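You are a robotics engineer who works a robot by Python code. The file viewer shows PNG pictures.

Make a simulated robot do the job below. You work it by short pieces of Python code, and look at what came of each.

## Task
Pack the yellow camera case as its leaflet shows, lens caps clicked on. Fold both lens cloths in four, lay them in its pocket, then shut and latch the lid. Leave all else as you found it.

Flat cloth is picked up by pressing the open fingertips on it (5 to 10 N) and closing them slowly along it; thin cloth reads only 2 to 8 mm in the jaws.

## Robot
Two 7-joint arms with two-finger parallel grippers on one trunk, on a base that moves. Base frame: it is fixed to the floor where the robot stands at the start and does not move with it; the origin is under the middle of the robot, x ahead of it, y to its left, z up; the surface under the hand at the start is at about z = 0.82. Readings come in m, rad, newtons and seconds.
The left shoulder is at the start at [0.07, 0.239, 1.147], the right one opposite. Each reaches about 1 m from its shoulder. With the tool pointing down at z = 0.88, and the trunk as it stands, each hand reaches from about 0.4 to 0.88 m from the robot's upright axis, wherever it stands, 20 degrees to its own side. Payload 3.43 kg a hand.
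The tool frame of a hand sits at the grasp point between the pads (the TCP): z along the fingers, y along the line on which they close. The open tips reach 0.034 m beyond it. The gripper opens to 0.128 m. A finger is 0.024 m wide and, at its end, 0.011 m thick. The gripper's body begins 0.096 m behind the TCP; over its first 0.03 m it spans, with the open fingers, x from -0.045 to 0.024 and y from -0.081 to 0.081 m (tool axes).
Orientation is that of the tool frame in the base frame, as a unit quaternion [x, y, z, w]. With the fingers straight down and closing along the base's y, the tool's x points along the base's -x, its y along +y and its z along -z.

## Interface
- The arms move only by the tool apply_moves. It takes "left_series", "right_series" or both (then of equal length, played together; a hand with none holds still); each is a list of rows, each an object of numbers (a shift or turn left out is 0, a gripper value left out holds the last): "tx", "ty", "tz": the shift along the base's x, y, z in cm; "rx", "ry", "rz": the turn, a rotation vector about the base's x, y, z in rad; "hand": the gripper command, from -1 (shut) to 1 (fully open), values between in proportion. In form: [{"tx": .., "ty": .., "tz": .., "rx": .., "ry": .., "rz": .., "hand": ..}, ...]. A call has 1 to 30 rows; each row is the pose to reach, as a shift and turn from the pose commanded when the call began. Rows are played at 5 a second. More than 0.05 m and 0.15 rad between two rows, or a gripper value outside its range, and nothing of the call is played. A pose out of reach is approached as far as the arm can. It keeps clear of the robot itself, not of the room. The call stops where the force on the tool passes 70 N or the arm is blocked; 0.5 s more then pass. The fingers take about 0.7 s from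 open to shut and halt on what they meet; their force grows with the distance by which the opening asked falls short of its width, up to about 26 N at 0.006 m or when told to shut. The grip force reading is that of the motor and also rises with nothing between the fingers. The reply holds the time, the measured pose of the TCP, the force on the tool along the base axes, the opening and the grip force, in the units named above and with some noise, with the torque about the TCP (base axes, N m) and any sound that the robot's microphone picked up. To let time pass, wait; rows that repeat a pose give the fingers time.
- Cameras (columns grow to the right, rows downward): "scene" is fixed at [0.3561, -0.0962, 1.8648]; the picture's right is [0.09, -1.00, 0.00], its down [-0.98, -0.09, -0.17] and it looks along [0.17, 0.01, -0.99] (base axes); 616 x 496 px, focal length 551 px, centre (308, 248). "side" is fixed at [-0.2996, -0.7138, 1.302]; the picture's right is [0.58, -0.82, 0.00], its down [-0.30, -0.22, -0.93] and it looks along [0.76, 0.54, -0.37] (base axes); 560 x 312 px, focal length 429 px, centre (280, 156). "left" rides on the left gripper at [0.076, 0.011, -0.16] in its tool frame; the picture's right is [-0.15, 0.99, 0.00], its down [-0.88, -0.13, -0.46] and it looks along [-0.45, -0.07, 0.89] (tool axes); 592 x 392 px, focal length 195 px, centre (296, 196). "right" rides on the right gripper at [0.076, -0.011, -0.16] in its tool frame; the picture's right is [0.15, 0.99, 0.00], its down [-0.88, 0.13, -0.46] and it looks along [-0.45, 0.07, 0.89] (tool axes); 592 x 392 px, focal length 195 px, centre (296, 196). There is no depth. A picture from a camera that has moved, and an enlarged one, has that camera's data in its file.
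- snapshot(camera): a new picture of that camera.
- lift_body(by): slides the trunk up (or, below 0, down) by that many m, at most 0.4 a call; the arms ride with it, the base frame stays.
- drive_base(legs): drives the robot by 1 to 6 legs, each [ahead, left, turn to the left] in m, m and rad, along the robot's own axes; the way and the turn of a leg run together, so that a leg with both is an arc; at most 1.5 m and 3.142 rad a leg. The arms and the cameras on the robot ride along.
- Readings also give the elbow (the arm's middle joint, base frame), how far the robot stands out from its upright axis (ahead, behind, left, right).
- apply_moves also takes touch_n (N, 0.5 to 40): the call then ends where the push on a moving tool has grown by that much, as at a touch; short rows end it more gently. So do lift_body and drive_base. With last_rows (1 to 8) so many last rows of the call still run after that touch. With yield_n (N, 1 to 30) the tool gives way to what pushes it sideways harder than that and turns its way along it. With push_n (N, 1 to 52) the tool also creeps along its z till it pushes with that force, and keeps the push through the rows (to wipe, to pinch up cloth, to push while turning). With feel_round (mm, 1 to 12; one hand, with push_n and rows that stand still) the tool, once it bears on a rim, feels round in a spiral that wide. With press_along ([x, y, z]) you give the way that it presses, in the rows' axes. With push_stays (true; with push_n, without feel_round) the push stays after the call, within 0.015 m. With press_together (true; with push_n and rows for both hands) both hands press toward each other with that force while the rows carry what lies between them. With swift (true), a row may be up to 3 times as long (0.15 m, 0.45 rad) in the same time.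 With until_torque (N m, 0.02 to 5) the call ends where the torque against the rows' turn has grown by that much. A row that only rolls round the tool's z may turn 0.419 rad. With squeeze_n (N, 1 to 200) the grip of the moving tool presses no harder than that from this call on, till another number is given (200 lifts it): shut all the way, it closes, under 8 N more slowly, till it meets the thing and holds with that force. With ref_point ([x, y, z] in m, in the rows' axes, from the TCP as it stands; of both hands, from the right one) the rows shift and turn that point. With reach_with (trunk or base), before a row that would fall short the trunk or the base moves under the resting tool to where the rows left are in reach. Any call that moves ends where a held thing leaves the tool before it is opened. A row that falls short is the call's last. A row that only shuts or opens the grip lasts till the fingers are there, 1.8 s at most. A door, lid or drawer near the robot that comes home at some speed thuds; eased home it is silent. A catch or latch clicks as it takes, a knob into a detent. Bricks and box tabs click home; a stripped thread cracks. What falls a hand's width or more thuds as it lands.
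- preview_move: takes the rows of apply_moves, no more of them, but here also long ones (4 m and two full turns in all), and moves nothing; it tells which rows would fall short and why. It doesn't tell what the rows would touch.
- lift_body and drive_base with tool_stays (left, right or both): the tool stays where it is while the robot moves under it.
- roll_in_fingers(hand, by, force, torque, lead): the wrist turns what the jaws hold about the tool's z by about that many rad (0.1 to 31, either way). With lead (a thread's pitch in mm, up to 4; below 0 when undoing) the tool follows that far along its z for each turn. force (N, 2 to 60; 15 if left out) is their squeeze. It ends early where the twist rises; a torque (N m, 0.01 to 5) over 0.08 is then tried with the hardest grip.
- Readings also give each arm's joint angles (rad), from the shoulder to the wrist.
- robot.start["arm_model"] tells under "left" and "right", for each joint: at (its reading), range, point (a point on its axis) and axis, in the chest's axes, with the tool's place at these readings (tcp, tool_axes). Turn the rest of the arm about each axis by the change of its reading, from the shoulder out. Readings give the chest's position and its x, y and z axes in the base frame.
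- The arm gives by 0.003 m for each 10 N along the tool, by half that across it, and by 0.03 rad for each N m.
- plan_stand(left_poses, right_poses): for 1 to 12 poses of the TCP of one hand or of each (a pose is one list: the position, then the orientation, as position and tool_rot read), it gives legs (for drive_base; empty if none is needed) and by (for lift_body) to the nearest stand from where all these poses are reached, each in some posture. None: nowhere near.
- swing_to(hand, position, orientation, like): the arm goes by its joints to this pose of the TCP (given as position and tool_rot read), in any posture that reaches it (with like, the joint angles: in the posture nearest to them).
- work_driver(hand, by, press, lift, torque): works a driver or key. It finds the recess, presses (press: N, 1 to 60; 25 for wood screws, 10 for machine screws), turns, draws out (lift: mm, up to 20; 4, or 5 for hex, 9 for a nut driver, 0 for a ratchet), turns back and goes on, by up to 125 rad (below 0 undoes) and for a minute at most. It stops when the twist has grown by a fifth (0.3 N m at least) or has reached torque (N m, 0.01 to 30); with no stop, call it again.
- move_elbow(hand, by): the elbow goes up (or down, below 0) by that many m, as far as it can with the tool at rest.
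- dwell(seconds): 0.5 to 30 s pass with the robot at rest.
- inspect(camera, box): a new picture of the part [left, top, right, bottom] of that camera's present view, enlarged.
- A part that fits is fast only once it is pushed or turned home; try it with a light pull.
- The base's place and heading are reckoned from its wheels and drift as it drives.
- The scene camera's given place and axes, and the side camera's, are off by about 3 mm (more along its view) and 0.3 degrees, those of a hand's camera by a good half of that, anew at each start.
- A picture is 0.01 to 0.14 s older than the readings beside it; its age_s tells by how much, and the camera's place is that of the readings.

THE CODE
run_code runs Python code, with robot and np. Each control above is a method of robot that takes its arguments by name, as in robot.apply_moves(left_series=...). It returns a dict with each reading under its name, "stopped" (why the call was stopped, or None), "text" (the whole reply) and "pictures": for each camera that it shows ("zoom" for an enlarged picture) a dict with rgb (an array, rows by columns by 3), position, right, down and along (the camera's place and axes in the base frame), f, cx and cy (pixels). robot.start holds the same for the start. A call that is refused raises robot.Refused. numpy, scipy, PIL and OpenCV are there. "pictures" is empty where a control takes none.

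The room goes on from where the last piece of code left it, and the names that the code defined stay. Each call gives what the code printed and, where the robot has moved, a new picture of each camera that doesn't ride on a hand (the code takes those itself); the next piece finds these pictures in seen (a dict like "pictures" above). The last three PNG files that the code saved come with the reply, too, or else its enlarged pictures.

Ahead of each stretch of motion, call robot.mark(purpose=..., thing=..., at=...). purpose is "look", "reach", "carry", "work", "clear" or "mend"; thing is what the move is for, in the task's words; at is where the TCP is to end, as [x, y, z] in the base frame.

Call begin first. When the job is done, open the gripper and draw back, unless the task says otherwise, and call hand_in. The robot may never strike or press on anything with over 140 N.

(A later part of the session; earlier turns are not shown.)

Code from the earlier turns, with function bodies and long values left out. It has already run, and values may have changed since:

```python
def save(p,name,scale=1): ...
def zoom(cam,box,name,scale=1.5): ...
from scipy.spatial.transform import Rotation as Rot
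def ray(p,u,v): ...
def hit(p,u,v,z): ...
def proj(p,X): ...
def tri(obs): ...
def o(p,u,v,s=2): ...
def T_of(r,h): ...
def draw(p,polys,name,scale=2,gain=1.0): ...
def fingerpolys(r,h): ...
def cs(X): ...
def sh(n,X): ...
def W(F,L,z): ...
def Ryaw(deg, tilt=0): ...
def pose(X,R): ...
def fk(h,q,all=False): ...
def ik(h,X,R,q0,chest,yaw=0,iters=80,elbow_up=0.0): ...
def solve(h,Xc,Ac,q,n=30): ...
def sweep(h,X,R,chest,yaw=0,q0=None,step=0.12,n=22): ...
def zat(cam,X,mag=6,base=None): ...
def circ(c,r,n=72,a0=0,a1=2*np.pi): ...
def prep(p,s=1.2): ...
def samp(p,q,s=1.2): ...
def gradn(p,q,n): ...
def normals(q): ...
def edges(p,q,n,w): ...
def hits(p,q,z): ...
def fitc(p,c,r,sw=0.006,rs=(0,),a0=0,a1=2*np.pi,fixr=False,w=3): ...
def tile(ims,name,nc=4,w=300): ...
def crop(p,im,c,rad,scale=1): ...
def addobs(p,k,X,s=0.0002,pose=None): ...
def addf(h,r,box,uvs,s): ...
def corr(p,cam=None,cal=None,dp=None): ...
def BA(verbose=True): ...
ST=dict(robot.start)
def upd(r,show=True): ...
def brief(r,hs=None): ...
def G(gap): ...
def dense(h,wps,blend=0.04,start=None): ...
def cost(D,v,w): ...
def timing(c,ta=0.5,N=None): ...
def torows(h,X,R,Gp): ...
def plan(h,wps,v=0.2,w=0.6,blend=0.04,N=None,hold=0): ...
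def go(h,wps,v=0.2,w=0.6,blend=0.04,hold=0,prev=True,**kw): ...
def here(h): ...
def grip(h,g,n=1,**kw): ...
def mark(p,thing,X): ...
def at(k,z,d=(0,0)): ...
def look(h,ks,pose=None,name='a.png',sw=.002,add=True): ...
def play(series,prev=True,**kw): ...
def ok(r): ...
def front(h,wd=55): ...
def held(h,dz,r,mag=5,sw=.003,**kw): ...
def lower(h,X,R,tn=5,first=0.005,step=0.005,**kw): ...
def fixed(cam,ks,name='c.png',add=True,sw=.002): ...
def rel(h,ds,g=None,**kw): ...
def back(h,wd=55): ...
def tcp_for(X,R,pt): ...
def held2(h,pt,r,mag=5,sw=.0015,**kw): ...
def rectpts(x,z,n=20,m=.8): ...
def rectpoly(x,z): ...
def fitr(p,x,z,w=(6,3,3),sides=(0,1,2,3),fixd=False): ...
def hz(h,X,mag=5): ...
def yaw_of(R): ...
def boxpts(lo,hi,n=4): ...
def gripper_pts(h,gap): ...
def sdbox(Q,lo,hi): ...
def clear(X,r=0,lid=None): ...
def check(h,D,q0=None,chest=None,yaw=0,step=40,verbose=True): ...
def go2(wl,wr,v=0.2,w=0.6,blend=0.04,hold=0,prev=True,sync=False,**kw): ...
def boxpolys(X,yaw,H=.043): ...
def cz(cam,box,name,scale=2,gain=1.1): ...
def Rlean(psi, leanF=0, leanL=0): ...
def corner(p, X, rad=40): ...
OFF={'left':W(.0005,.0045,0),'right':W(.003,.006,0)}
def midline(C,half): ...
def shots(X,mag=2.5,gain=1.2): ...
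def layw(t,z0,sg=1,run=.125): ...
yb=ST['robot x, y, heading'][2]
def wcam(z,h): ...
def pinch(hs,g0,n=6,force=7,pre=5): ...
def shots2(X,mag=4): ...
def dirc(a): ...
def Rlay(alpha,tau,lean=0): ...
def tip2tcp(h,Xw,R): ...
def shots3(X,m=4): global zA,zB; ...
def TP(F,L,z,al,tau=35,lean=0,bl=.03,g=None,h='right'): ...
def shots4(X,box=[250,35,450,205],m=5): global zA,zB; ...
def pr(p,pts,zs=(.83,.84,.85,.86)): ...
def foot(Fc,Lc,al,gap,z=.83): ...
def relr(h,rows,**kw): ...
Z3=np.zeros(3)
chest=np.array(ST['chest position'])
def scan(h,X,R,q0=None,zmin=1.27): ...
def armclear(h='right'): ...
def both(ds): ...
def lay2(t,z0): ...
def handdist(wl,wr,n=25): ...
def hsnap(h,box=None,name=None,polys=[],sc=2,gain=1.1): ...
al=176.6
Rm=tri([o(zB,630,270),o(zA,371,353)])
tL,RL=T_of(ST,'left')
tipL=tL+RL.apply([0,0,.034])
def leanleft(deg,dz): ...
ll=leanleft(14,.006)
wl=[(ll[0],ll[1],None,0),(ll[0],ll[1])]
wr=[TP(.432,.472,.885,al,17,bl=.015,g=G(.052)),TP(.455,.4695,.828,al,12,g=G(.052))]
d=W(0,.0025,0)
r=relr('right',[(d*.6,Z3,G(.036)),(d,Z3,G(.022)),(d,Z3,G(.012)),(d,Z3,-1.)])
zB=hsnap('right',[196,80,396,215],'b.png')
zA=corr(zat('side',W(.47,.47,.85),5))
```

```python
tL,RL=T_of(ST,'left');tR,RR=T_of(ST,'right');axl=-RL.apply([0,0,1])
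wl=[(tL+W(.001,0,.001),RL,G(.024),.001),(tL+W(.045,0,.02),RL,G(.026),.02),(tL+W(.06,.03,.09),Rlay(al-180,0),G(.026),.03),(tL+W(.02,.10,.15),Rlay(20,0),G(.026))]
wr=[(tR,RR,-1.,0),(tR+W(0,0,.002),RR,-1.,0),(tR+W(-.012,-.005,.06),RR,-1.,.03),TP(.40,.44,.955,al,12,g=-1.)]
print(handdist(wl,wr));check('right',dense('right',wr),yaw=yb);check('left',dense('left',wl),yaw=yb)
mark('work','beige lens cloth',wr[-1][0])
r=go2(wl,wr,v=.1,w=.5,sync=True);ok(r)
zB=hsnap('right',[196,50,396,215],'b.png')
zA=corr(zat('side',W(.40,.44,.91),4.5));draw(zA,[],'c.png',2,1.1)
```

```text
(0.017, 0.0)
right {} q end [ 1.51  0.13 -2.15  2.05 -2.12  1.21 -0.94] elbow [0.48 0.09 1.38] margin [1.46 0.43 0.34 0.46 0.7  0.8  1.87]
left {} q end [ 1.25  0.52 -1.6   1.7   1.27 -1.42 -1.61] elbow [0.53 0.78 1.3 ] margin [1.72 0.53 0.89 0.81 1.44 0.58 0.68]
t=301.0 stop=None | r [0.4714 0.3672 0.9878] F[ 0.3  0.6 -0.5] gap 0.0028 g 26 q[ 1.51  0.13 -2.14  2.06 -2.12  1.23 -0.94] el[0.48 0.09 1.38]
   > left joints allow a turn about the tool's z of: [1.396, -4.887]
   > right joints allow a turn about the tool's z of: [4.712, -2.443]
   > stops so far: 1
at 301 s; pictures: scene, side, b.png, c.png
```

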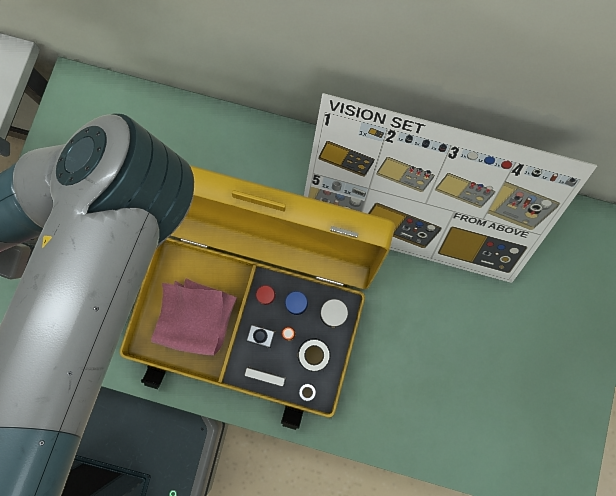

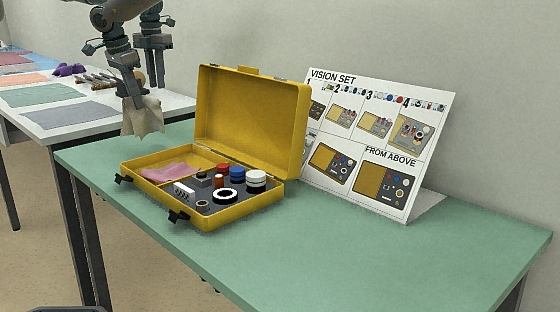

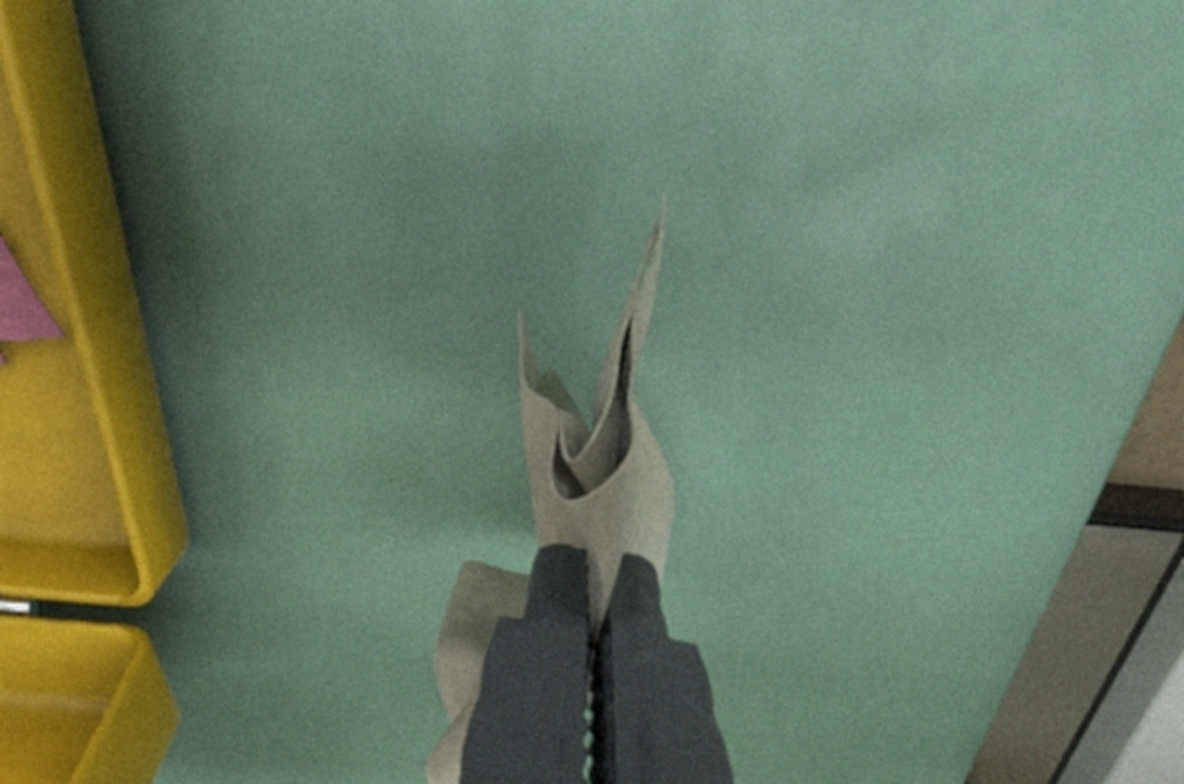

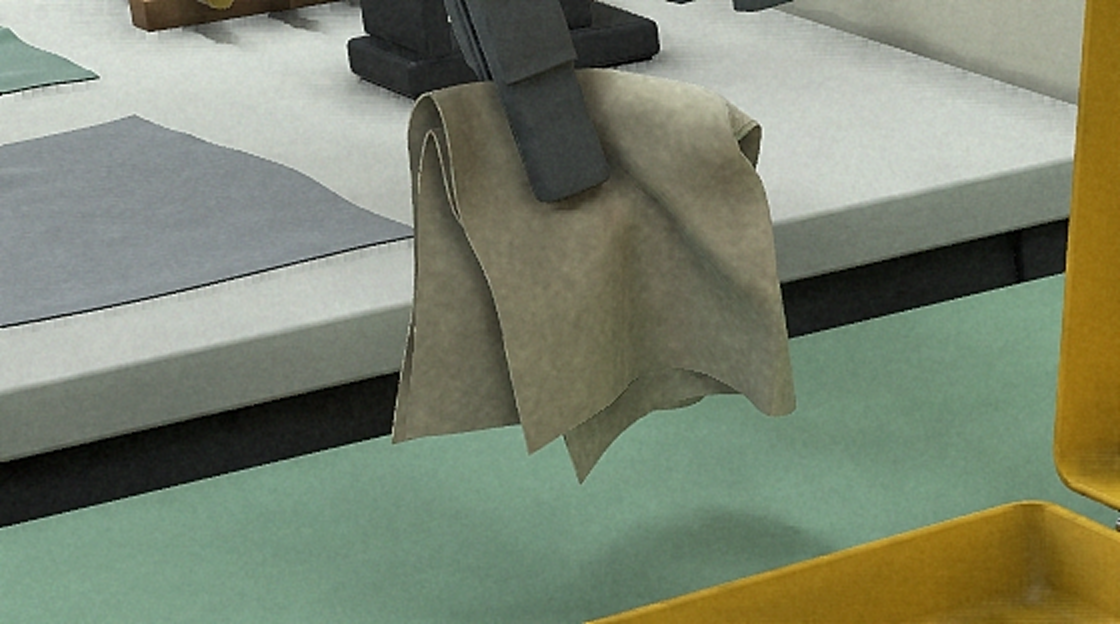

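```python
for nm,a,b in(('far',(665,195),(393,442)),('near outer',(520,312),(528,453)),('near inner',(547,371),(582,483)),('ridge',(575,498),(430,93)),('crease',(465,563),(790,412))):
    t_=tri([o(zB,*a),o(zA,*b)]);print(nm,np.round(cs(t_[0]),3),t_[1])
wr=[TP(.375,.335,.947,179,12,bl=.03),TP(.368,.285,.934,180,12,bl=.02),TP(.366,.222,.892,180,12,-12,bl=.02),TP(.365,.168,.851,180,12,-28)]
print(cs(-wr[-1][1].apply([0,0,1])))
check('right',dense('right',wr),yaw=yb);go('right',wr,v=.09,prev='only')
Q,r_=gripper_pts('right',.03);Y=cs(wr[-1][0]-OFF['right']+wr[-1][1].apply(Q));m_=Y[:,1]<.108;print('lowest over the parts',(Y[:,2]-r_)[m_].min())
```

```text
far [0.333 0.451 0.877] [0.3, 0.3]
near outer [0.364 0.416 0.874] [0.2, 0.2]
near inner [0.385 0.423 0.857] [0.5, 0.5]
ridge [0.356 0.436 0.994] [0.6, 0.6]
crease [0.449 0.4   0.87 ] [3.0, 3.0]
[-0.2079 -0.4592  0.8637]
right {'hand-case': (-0.017, 4.0)} q end [ 1.31  1.04 -2.41  2.03 -2.92  0.29 -1.17] elbow [ 0.23 -0.21  1.34] margin [ 1.46  0.53  0.12  0.2  -0.05  0.79  1.83]
21 rows: every row is in reach
lowest over the parts 0.9146965438996908
at 301 s; pictures: scene, side
```

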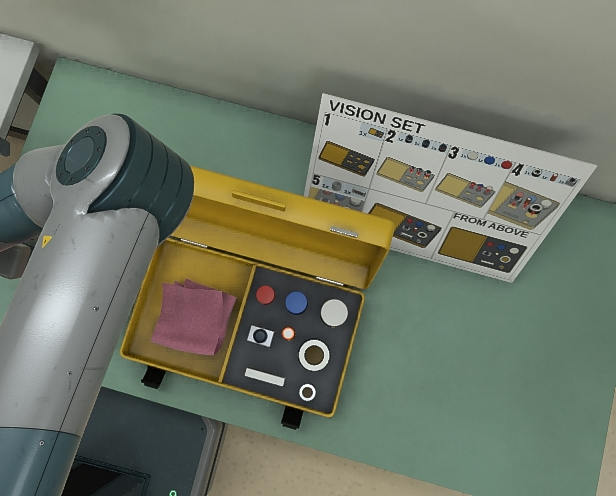

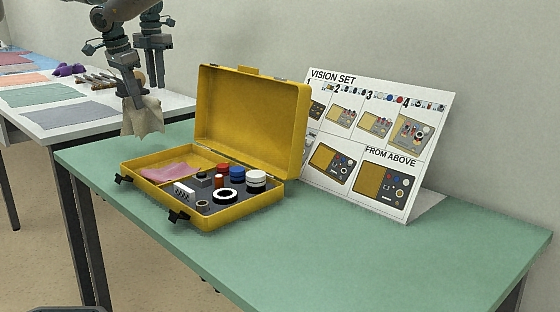

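```python
wr=[TP(.377,.35,.927,179,12,bl=.03),TP(.37,.285,.903,180,12,-3,bl=.02),TP(.367,.222,.883,180,12,-14,bl=.02)]
wf=[TP(.365,.168,.853,180,12,-28)]
go('right',wr+wf,v=.09,prev='only')
mark('carry','beige lens cloth',wf[-1][0])
r=go('right',wr,v=.1);ok(r)
zB=hsnap('right',[196,50,416,215],'b.png')
zA=corr(zat('side',W(.37,.23,.87),5));draw(zA,[],'c.png',2,1.1)
```

```text
20 rows: every row is in reach
t=305.1 stop=None | r [0.3961 0.1488 0.9152] F[0.2 0.4 0.5] gap 0.0028 g 25 q[ 1.17  0.94 -2.08  2.24 -2.61  0.9  -1.4 ] el[ 0.26 -0.18  1.3 ]
   > right joints allow a turn about the tool's z of: [6.109, -1.92]
   > stops so far: 1
at 305 s; pictures: scene, side, b.png, c.png
```

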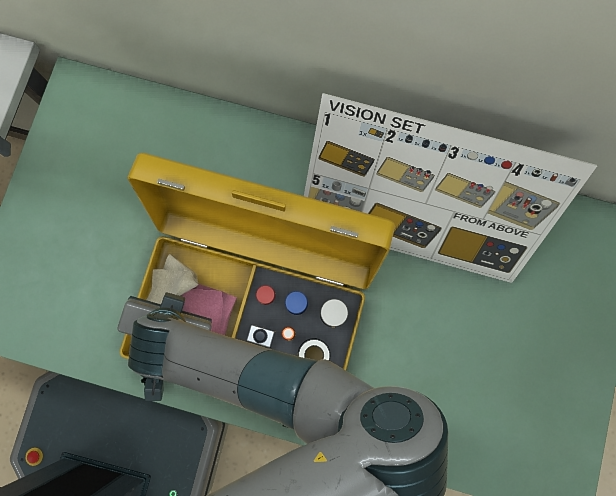

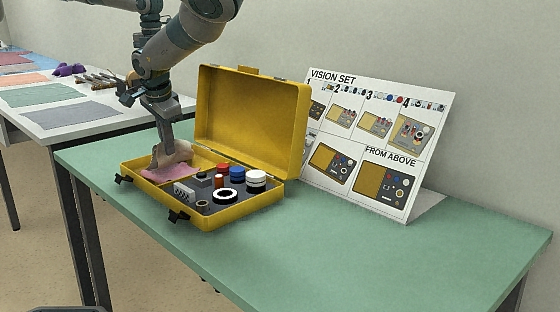

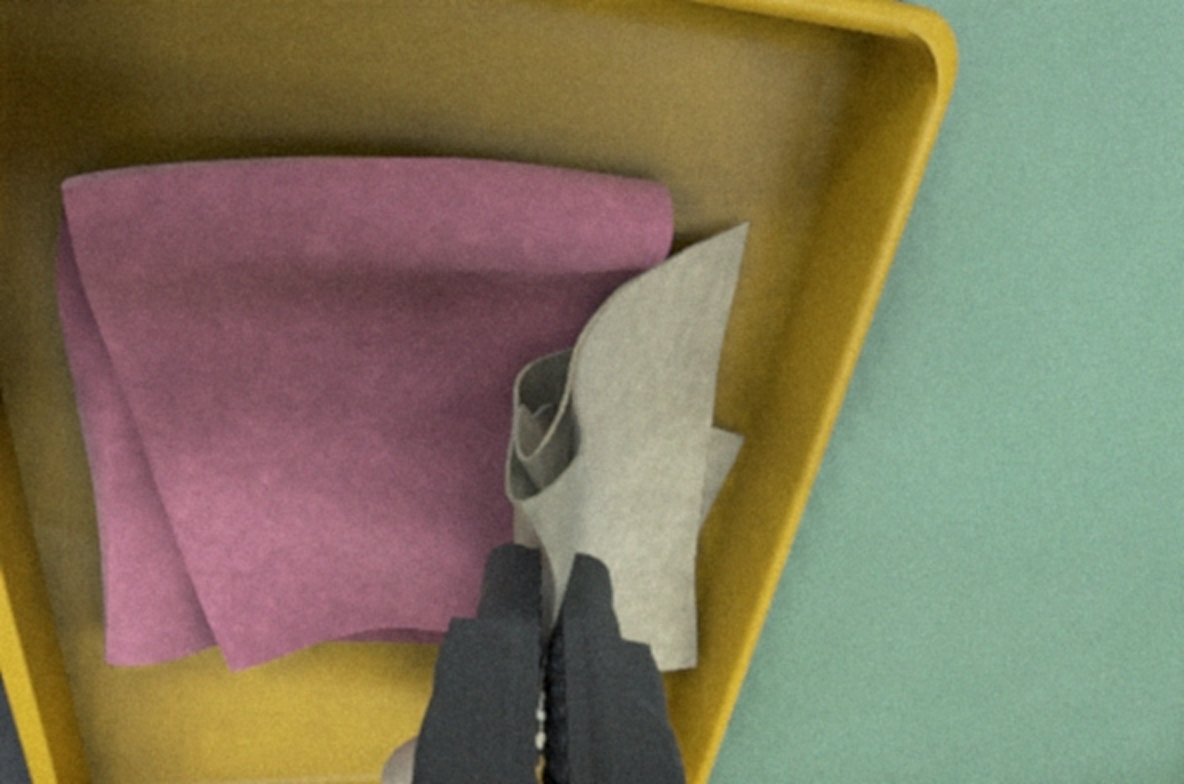

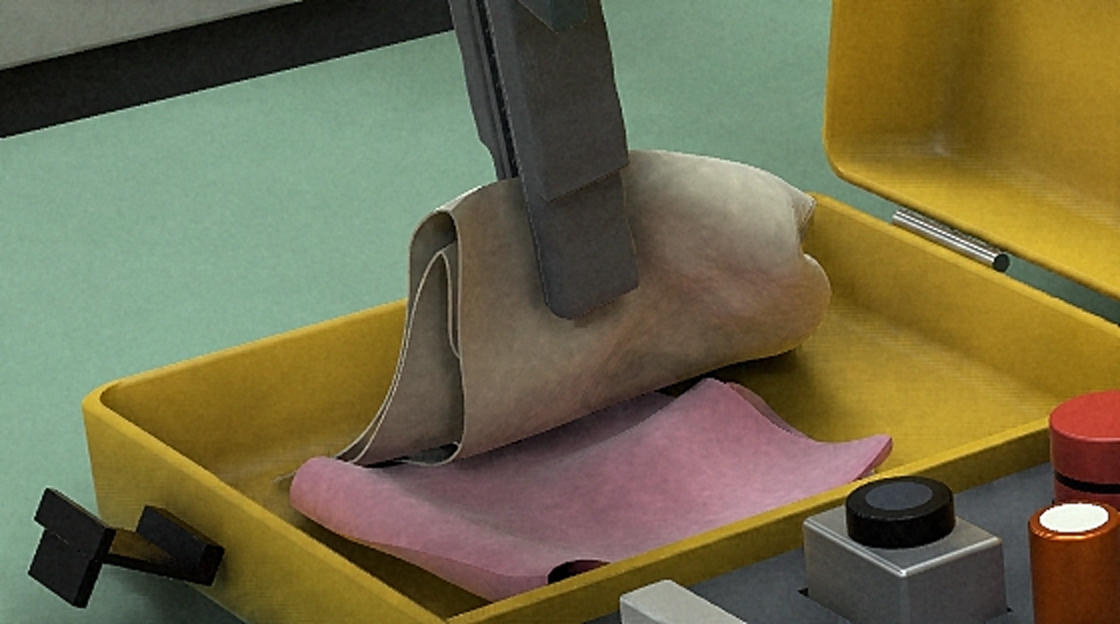

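```python
pr(zB,{'up corner':(748,222),'low corner':(743,435),'up crease end':(696,667),'p closed':(65,183),'p ridge':(672,200)},(.83,.84,.85))
zs=corr(zat('scene',W(.39,.21,.85),5));draw(zs,[],'a.png',1.6,1.1)
```

```text
up corner [[0.297, 0.272], [0.295, 0.267], [0.293, 0.263]]
low corner [[0.349, 0.287], [0.344, 0.281], [0.34, 0.276]]
up crease end [[0.429, 0.294], [0.421, 0.289], [0.413, 0.283]]
p closed [[0.303, 0.127], [0.301, 0.129], [0.299, 0.13]]
p ridge [[0.294, 0.252], [0.292, 0.249], [0.29, 0.245]]
at 305 s; pictures: a.png
```

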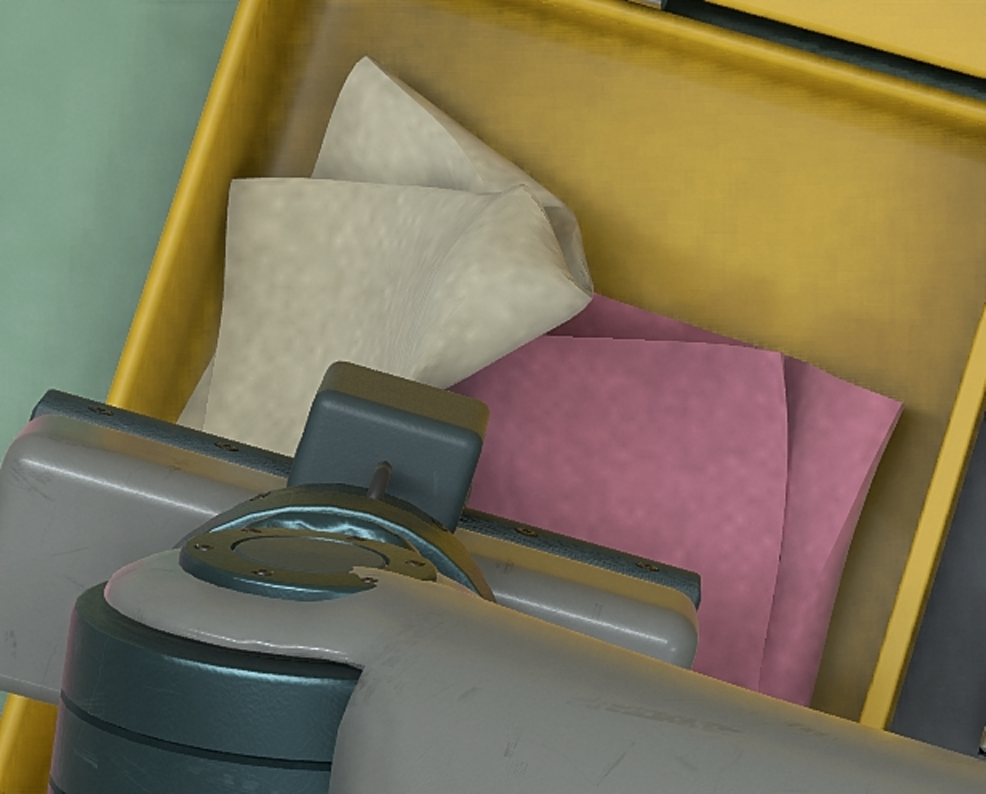

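```python
wf=[TP(.372,.19,.864,182,12,-22,bl=.015),TP(.392,.166,.853,185,12,-28)]
check('right',dense('right',wf),yaw=yb)
r=go('right',wf,v=.06,w=.3);ok(r)
zB=hsnap('right',[196,50,416,215],'b.png')
zA=corr(zat('side',W(.37,.21,.86),5));draw(zA,[],'c.png',2,1.1)
zs=corr(zat('scene',W(.38,.21,.85),5));draw(zs,[],'a.png',1.6,1.1)
```

```text
right {'hand-case': (-0.015, 2.0)} q end [ 1.3   1.03 -2.33  1.95 -2.37  0.24 -1.77] elbow [ 0.23 -0.21  1.34] margin [1.67 1.34 0.24 0.29 0.26 1.12 1.23]
t=307.6 stop=None | r [0.4117 0.0837 0.8825] F[-1.   1.2  0.7] gap 0.0028 g 26 q[ 1.19  1.08 -2.16  1.97 -2.26  0.32 -1.92] el[ 0.21 -0.21  1.33]
   > right joints allow a turn about the tool's z of: [6.283, -1.745]
   > stops so far: 1
at 308 s; pictures: scene, side, b.png, c.png, a.png
```

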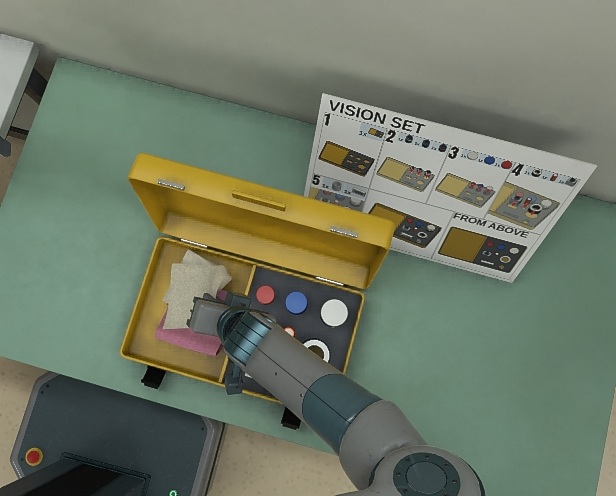

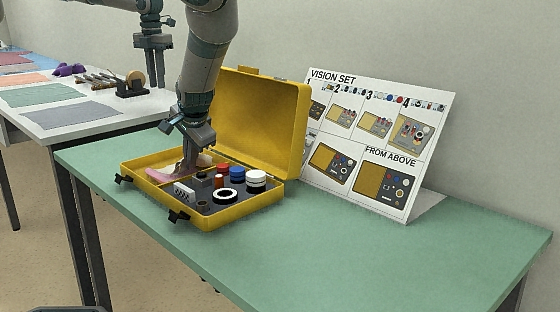

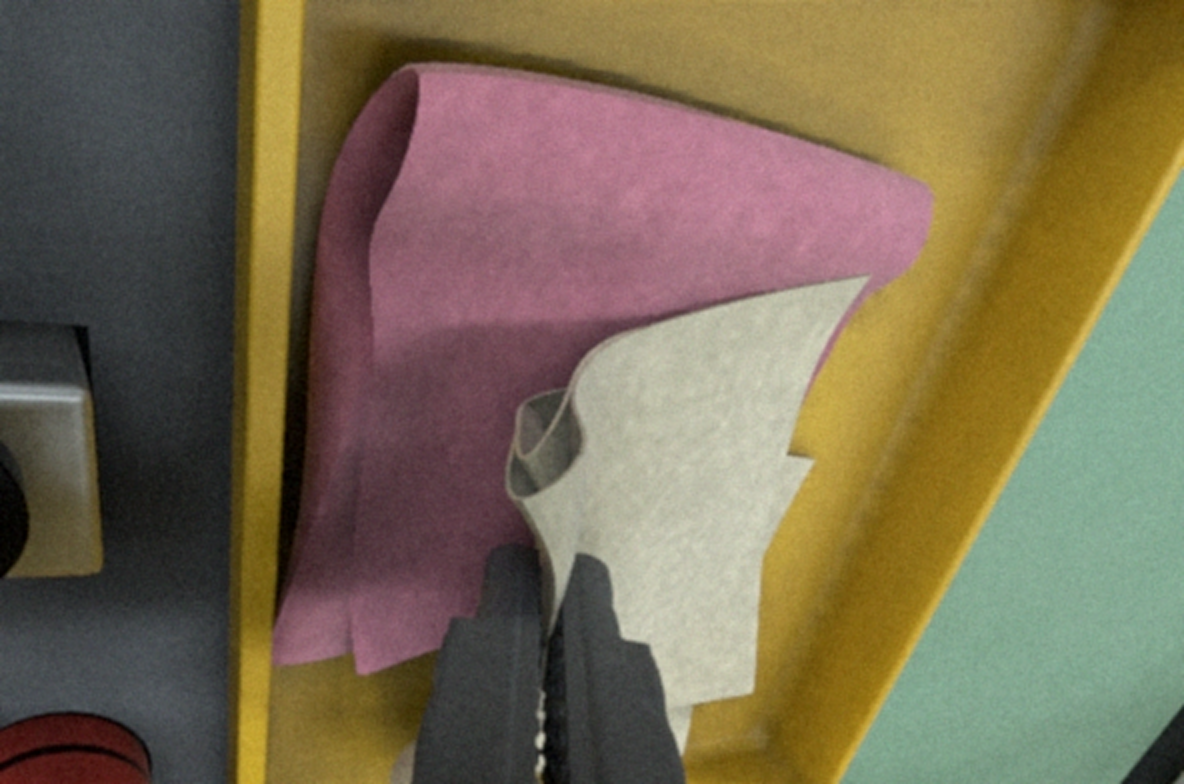

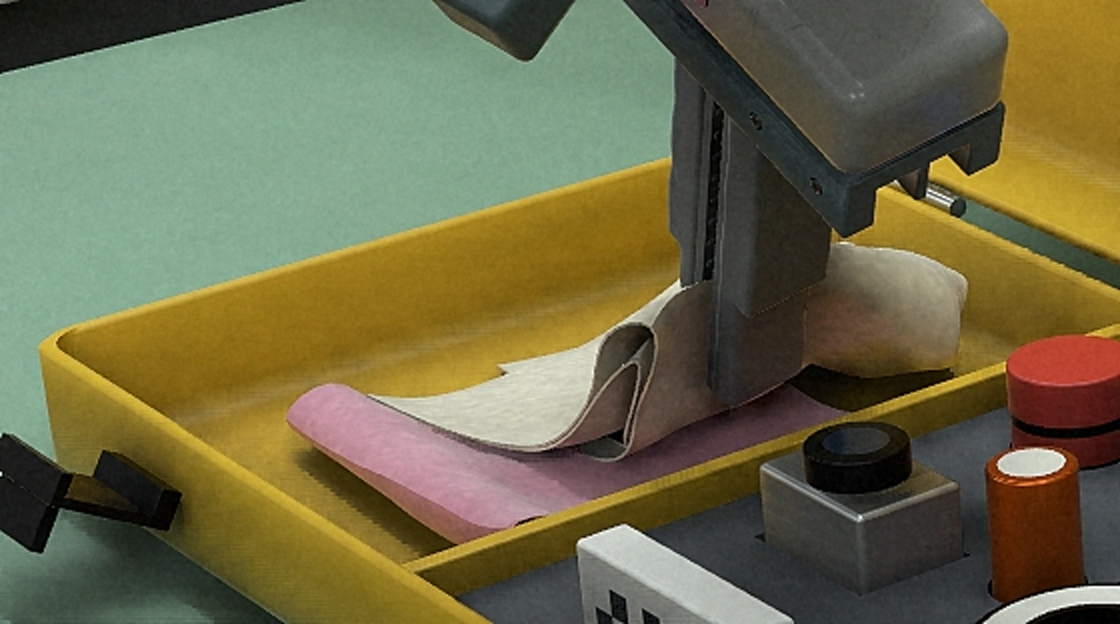

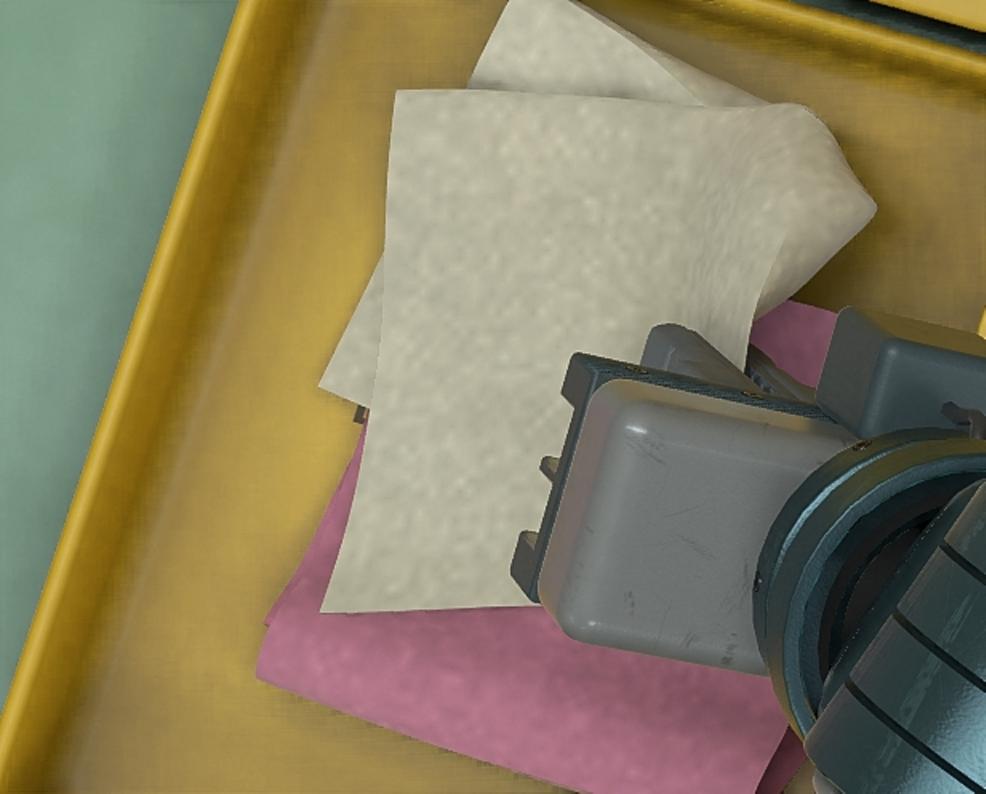

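```python
t,R=T_of(ST,'right');ax=-R.apply([0,0,1])
w1=[(t+W(0,-.006,.002),R,G(.024),.001),(t+ax*.05+W(0,-.006,.008),R,G(.028),.02),TP(.385,.19,.92,150,6,-10,g=G(.06),bl=.03),TP(.39,.225,.915,95,0,0,g=G(.09))]
check('right',dense('right',w1),yaw=yb)
mark('clear','beige lens cloth',w1[-1][0])
r=go('right',w1,v=.13,w=.7);ok(r)
zB=hsnap('right',[186,80,406,240],'b.png')
zA=corr(zat('side',W(.37,.21,.86),5));draw(zA,[],'c.png',2,1.1)
```

```text
right {'hand-lid': (0.039, 4.0), 'hand-case': (-0.019, 1.0)} q end [ 1.1   0.8  -1.72  2.12 -2.12  1.34 -0.22] elbow [ 0.3  -0.14  1.28] margin [1.59 1.2  0.27 0.26 0.45 0.66 0.94]
t=311.5 stop=None | r [0.4282 0.1558 0.9487] F[ 0.6  0.2 -0.2] gap 0.0890 g 0 q[ 1.07  0.8  -1.68  2.14 -2.13  1.38 -0.22] el[ 0.3  -0.14  1.27]
   > right joints allow a turn about the tool's z of: [3.665, -3.142]
   > stops so far: 1
at 311 s; pictures: scene, side, b.png, c.png
```

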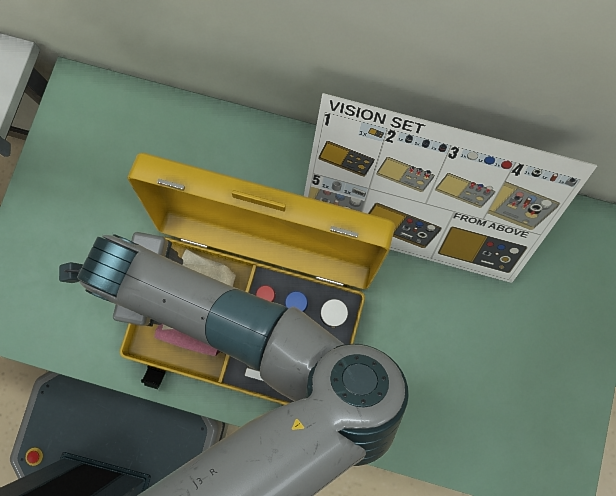

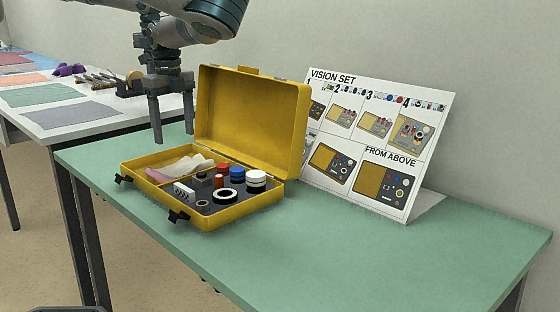

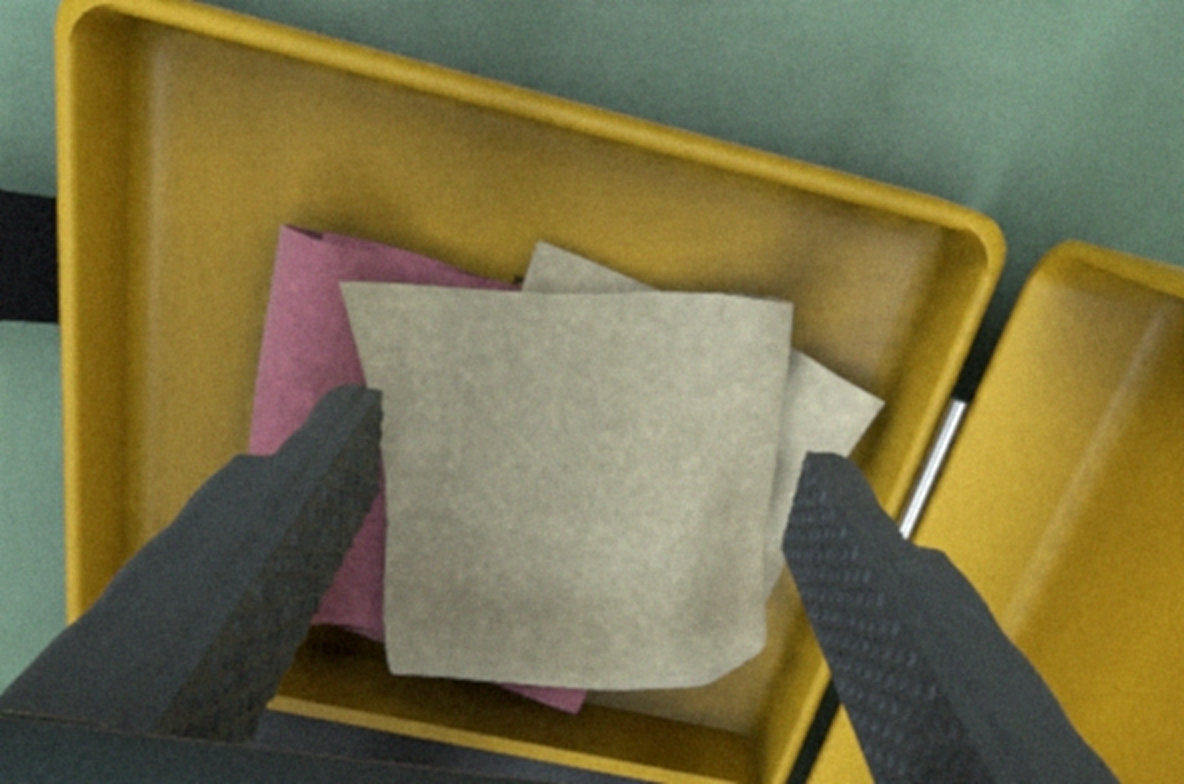

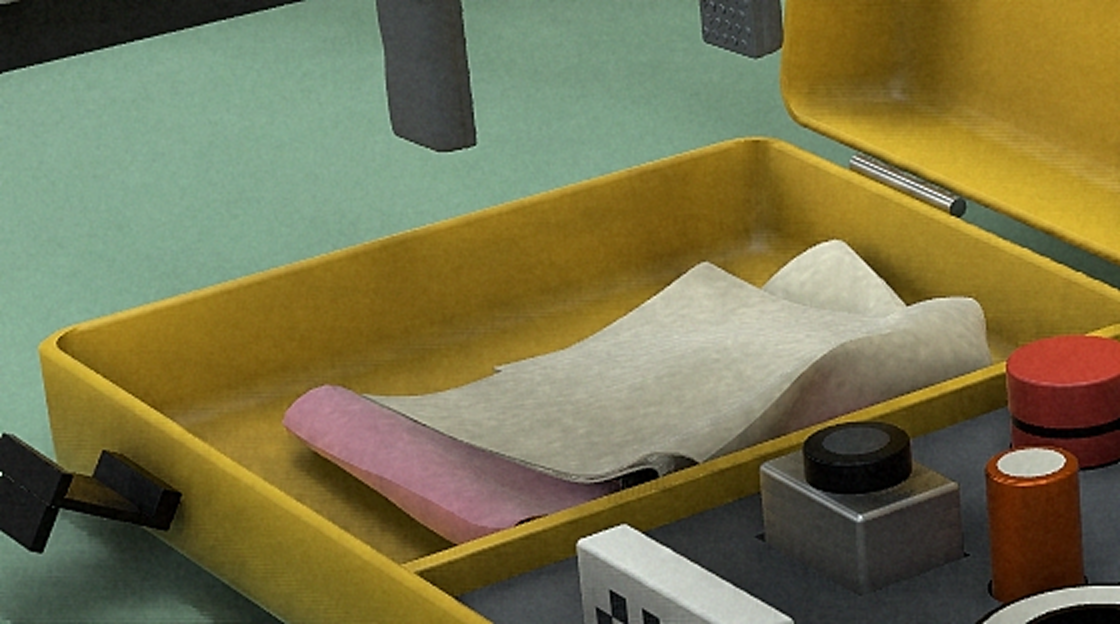

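```python
for nm,a,b in(('up corner',(341,282),(365,395)),('up crease end',(793,303),(706,262)),('low crease end',(885,403),(835,240)),('low corner',(540,241),(494,369)),('closed',(760,650),(980,300)),('pink ridge',(283,226),(290,415))):
    t_=tri([o(zB,*a),o(zA,*b)]);print(nm,np.round(cs(t_[0]),3),t_[1])
pr(zB,{'ridge end':(392,672),'lowcorner':(540,241),'x1':(523,290),'x2':(655,290),'y1':(790,350),'y2':(768,600),'pinkend':(580,712)},(.829,.836,.845))
```

```text
up corner [0.318 0.236 0.843] [0.7, 0.7]
up crease end [0.439 0.259 0.841] [1.0, 1.0]
low crease end [0.472 0.24  0.845] [2.0, 2.0]
low corner [0.368 0.257 0.829] [1.0, 1.0]
closed [0.462 0.156 0.853] [0.5, 0.5]
pink ridge [0.301 0.246 0.839] [0.4, 0.4]
ridge end [[0.349, 0.104], [0.349, 0.109], [0.35, 0.115]]
lowcorner [[0.369, 0.257], [0.369, 0.258], [0.369, 0.259]]
x1 [[0.367, 0.242], [0.367, 0.244], [0.367, 0.246]]
x2 [[0.404, 0.251], [0.403, 0.252], [0.402, 0.254]]
y1 [[0.447, 0.244], [0.445, 0.245], [0.443, 0.247]]
y2 [[0.467, 0.162], [0.465, 0.166], [0.462, 0.17]]
pinkend [[0.416, 0.103], [0.415, 0.108], [0.414, 0.114]]
at 311 s; pictures: none, as the robot has not moved
```

```python
P=[foot(.3495,.2485,116,.040,.829)[0],foot(.3495,.2485,116,.040,.842)[1]]
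z=hsnap('right',[230,110,320,170]);draw(z,P,'b.png',2,1.2)
```

```text
at 311 s; pictures: b.png
```

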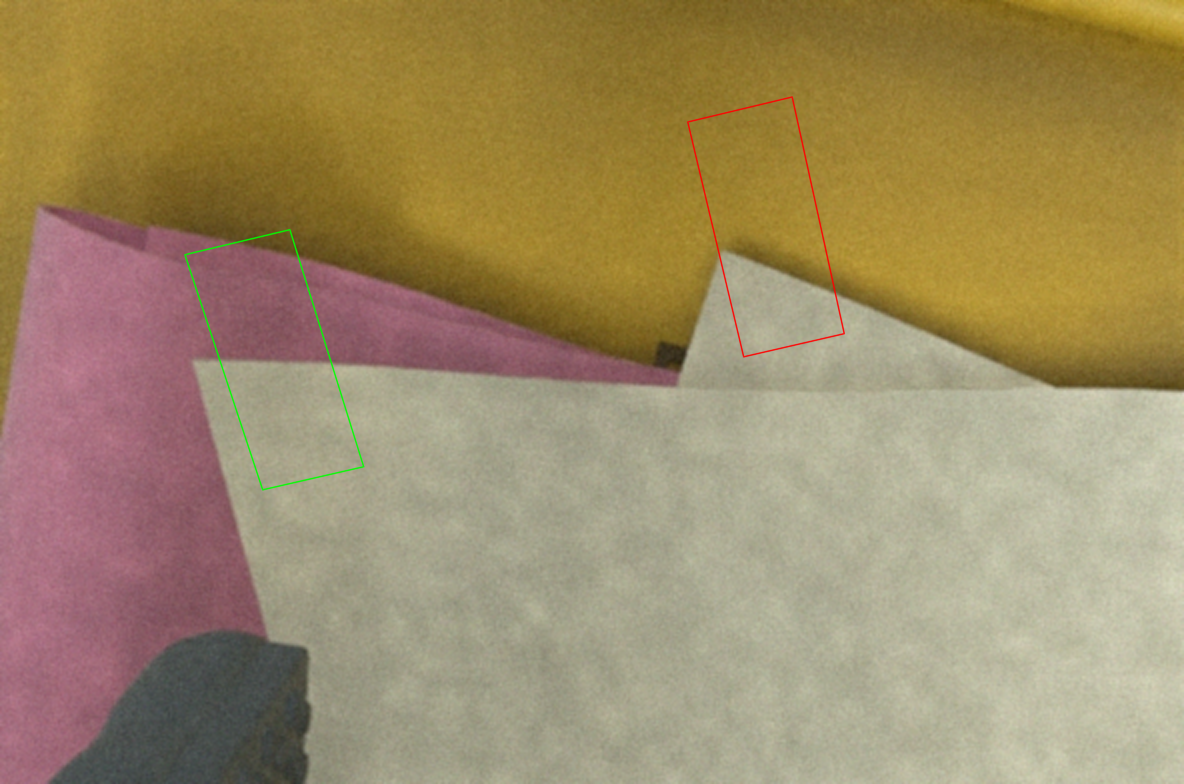

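```python
tq0=np.array(ST['right_torque'])
w1=[TP(.348,.2505,.87,113,0,4.5,g=G(.04),bl=.015),TP(.348,.2505,.8395,113,0,4.5,g=G(.04))]
mark('mend','beige lens cloth',w1[-1][0]-[0,0,.005])
r=go('right',w1,v=.1);tq1=np.array(ST['right_torque'])
r=rel('right',[Z3]*6,push_n=5);ok(r);t,R=T_of(ST,'right');sh('tips',t-OFF['right']+R.apply([0,0,.034]))
print(tq0,tq1,ST['right_torque'],'about ex',np.dot(np.array(ST['right_torque'])-tq1,dirc(113)))
zB=hsnap('right',[206,100,386,220],'b.png')
zA=corr(zat('side',W(.36,.23,.85),6));draw(zA,[],'c.png',2,1.1)
```

```text
t=313.5 stop=None | r [0.3948 0.1891 0.8741] F[-0.4  0.5  0.5] gap 0.0407 g 0 q[ 0.98  0.69 -1.78  2.02 -2.19  1.32 -0.47] el[ 0.31 -0.11  1.23]
   > right joints allow a turn about the tool's z of: [4.189, -2.967]
   > stops so far: 1
t=315.1 stop=None | r [0.3937 0.1889 0.8666] F[-0.5  0.1  7.5] gap 0.0386 g 0 q[ 0.97  0.69 -1.78  2.01 -2.21  1.31 -0.48] el[ 0.31 -0.11  1.22]
   > left_mean force: [0.19, 0.13, 0.35]
   > right_mean force: [-0.07, 0.7, 1.73]
   > right joints allow a turn about the tool's z of: [4.363, -2.967]
   > stops so far: 1
tips [0.3872 0.183  0.8327] case axes [0.3473 0.2505 0.8327]
[-0.03  0.11 -0.01] [-0.07 -0.07  0.  ] [-0.31, -0.21, -0.01] about ex -0.08473593365164596
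at 315 s; pictures: scene, side, b.png, c.png
```

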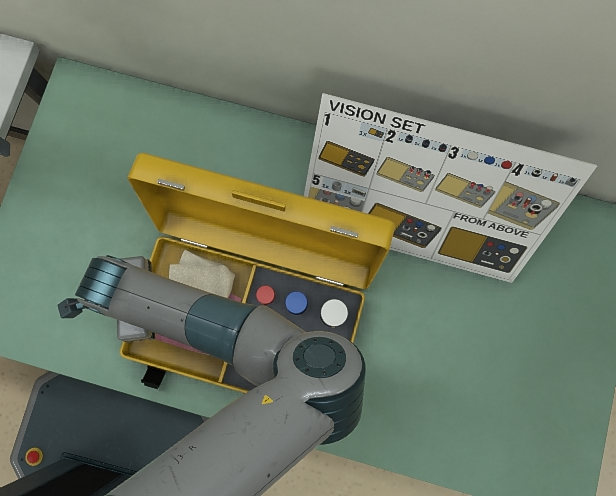

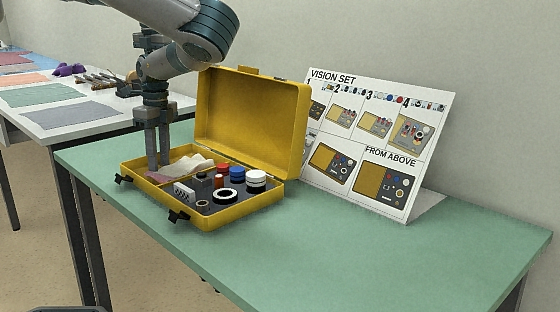

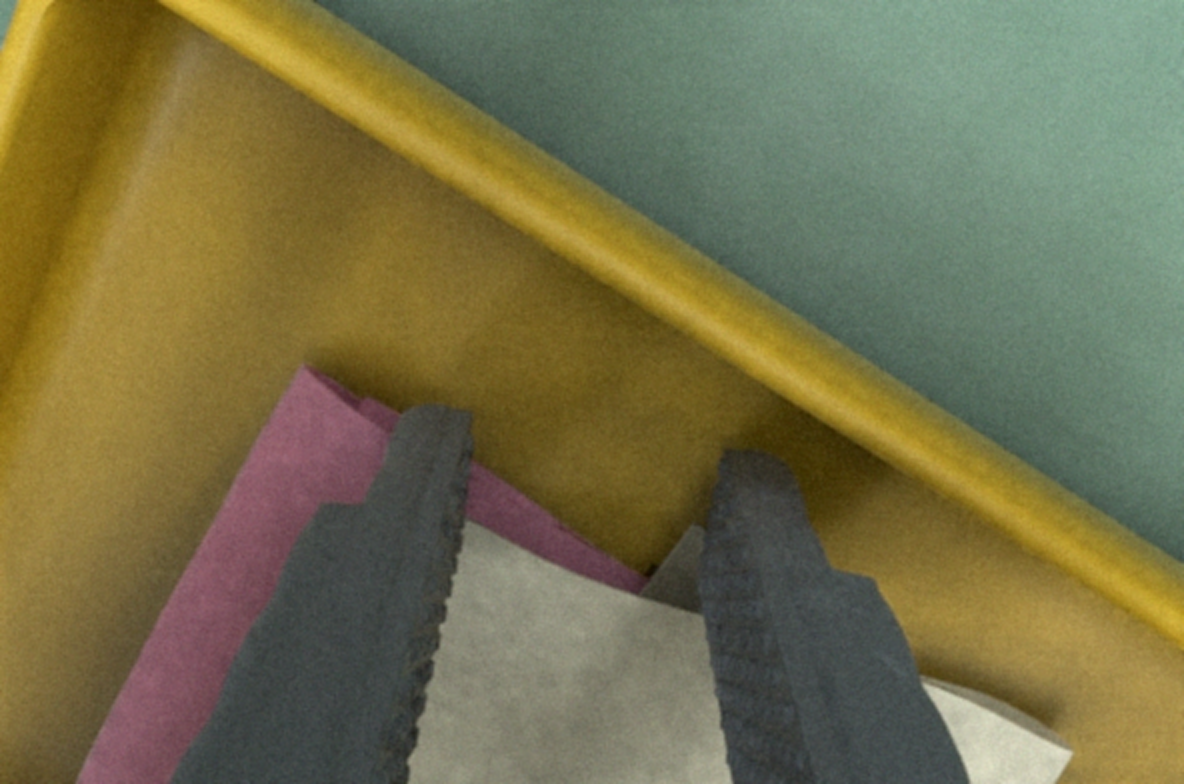

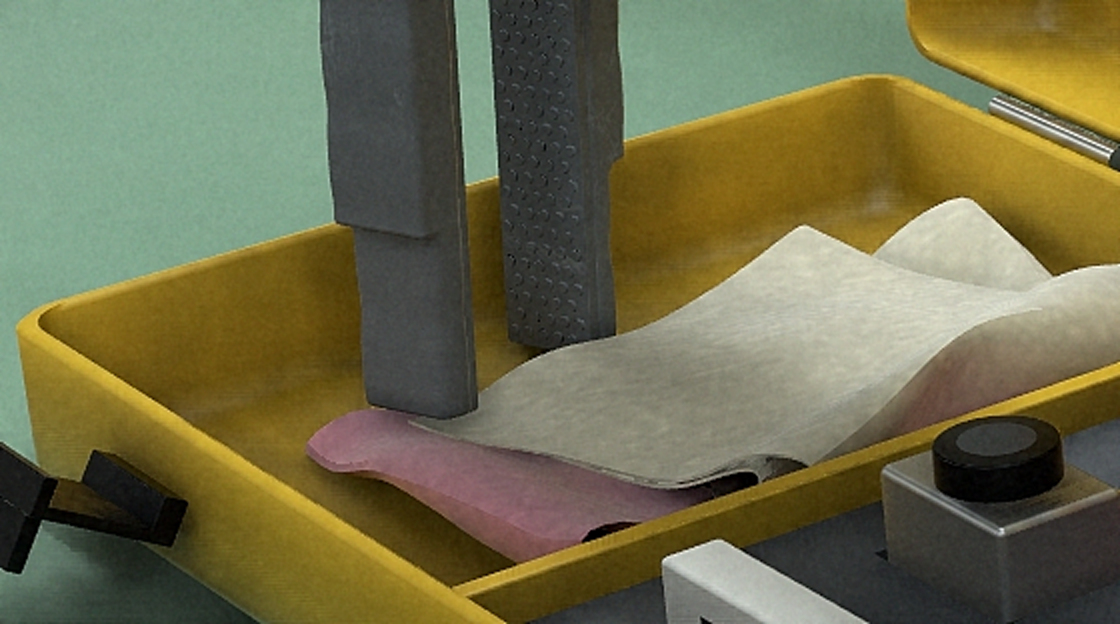

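```python
t0,R0=T_of(ST,'right');ey=dirc(23);g0=.04
def yt(R): v=R.apply([0,1,0]);return v*np.sign(v@ey)
Pf=t0+R0.apply([0,0,.034])-yt(R0)*g0/2;rows=[]
for g in np.linspace(g0,.013,8)[1:]:
    dth=np.arcsin(.004/(g+.011))-np.arcsin(.004/(g0+.011));w=dirc(113)*dth;R=Rot.from_rotvec(w)*R0
    rows.append((Pf+yt(R)*g/2-R.apply([0,0,.034])-t0,w,G(g)))
print(np.round(cs(rows[-1][0]),4),np.round(rows[-1][1],3))
r=relr('right',rows,push_n=5);ok(r)
zB=hsnap('right',[206,100,386,220],'b.png')
zA=corr(zat('side',W(.36,.23,.85),6));draw(zA,[],'c.png',2,1.1)
```

```text
[-0.0097 -0.0041  0.0001] [-0.019  0.087  0.   ]
t=317.3 stop=None | r [0.3841 0.1872 0.8668] F[1.9 0.1 5.5] gap 0.0120 g 0 q[ 0.98  0.67 -1.78  1.98 -2.11  1.34 -0.51] el[ 0.31 -0.1   1.22]
   > right joints allow a turn about the tool's z of: [4.189, -2.793]
   > stops so far: 1
at 317 s; pictures: scene, side, b.png, c.png
```

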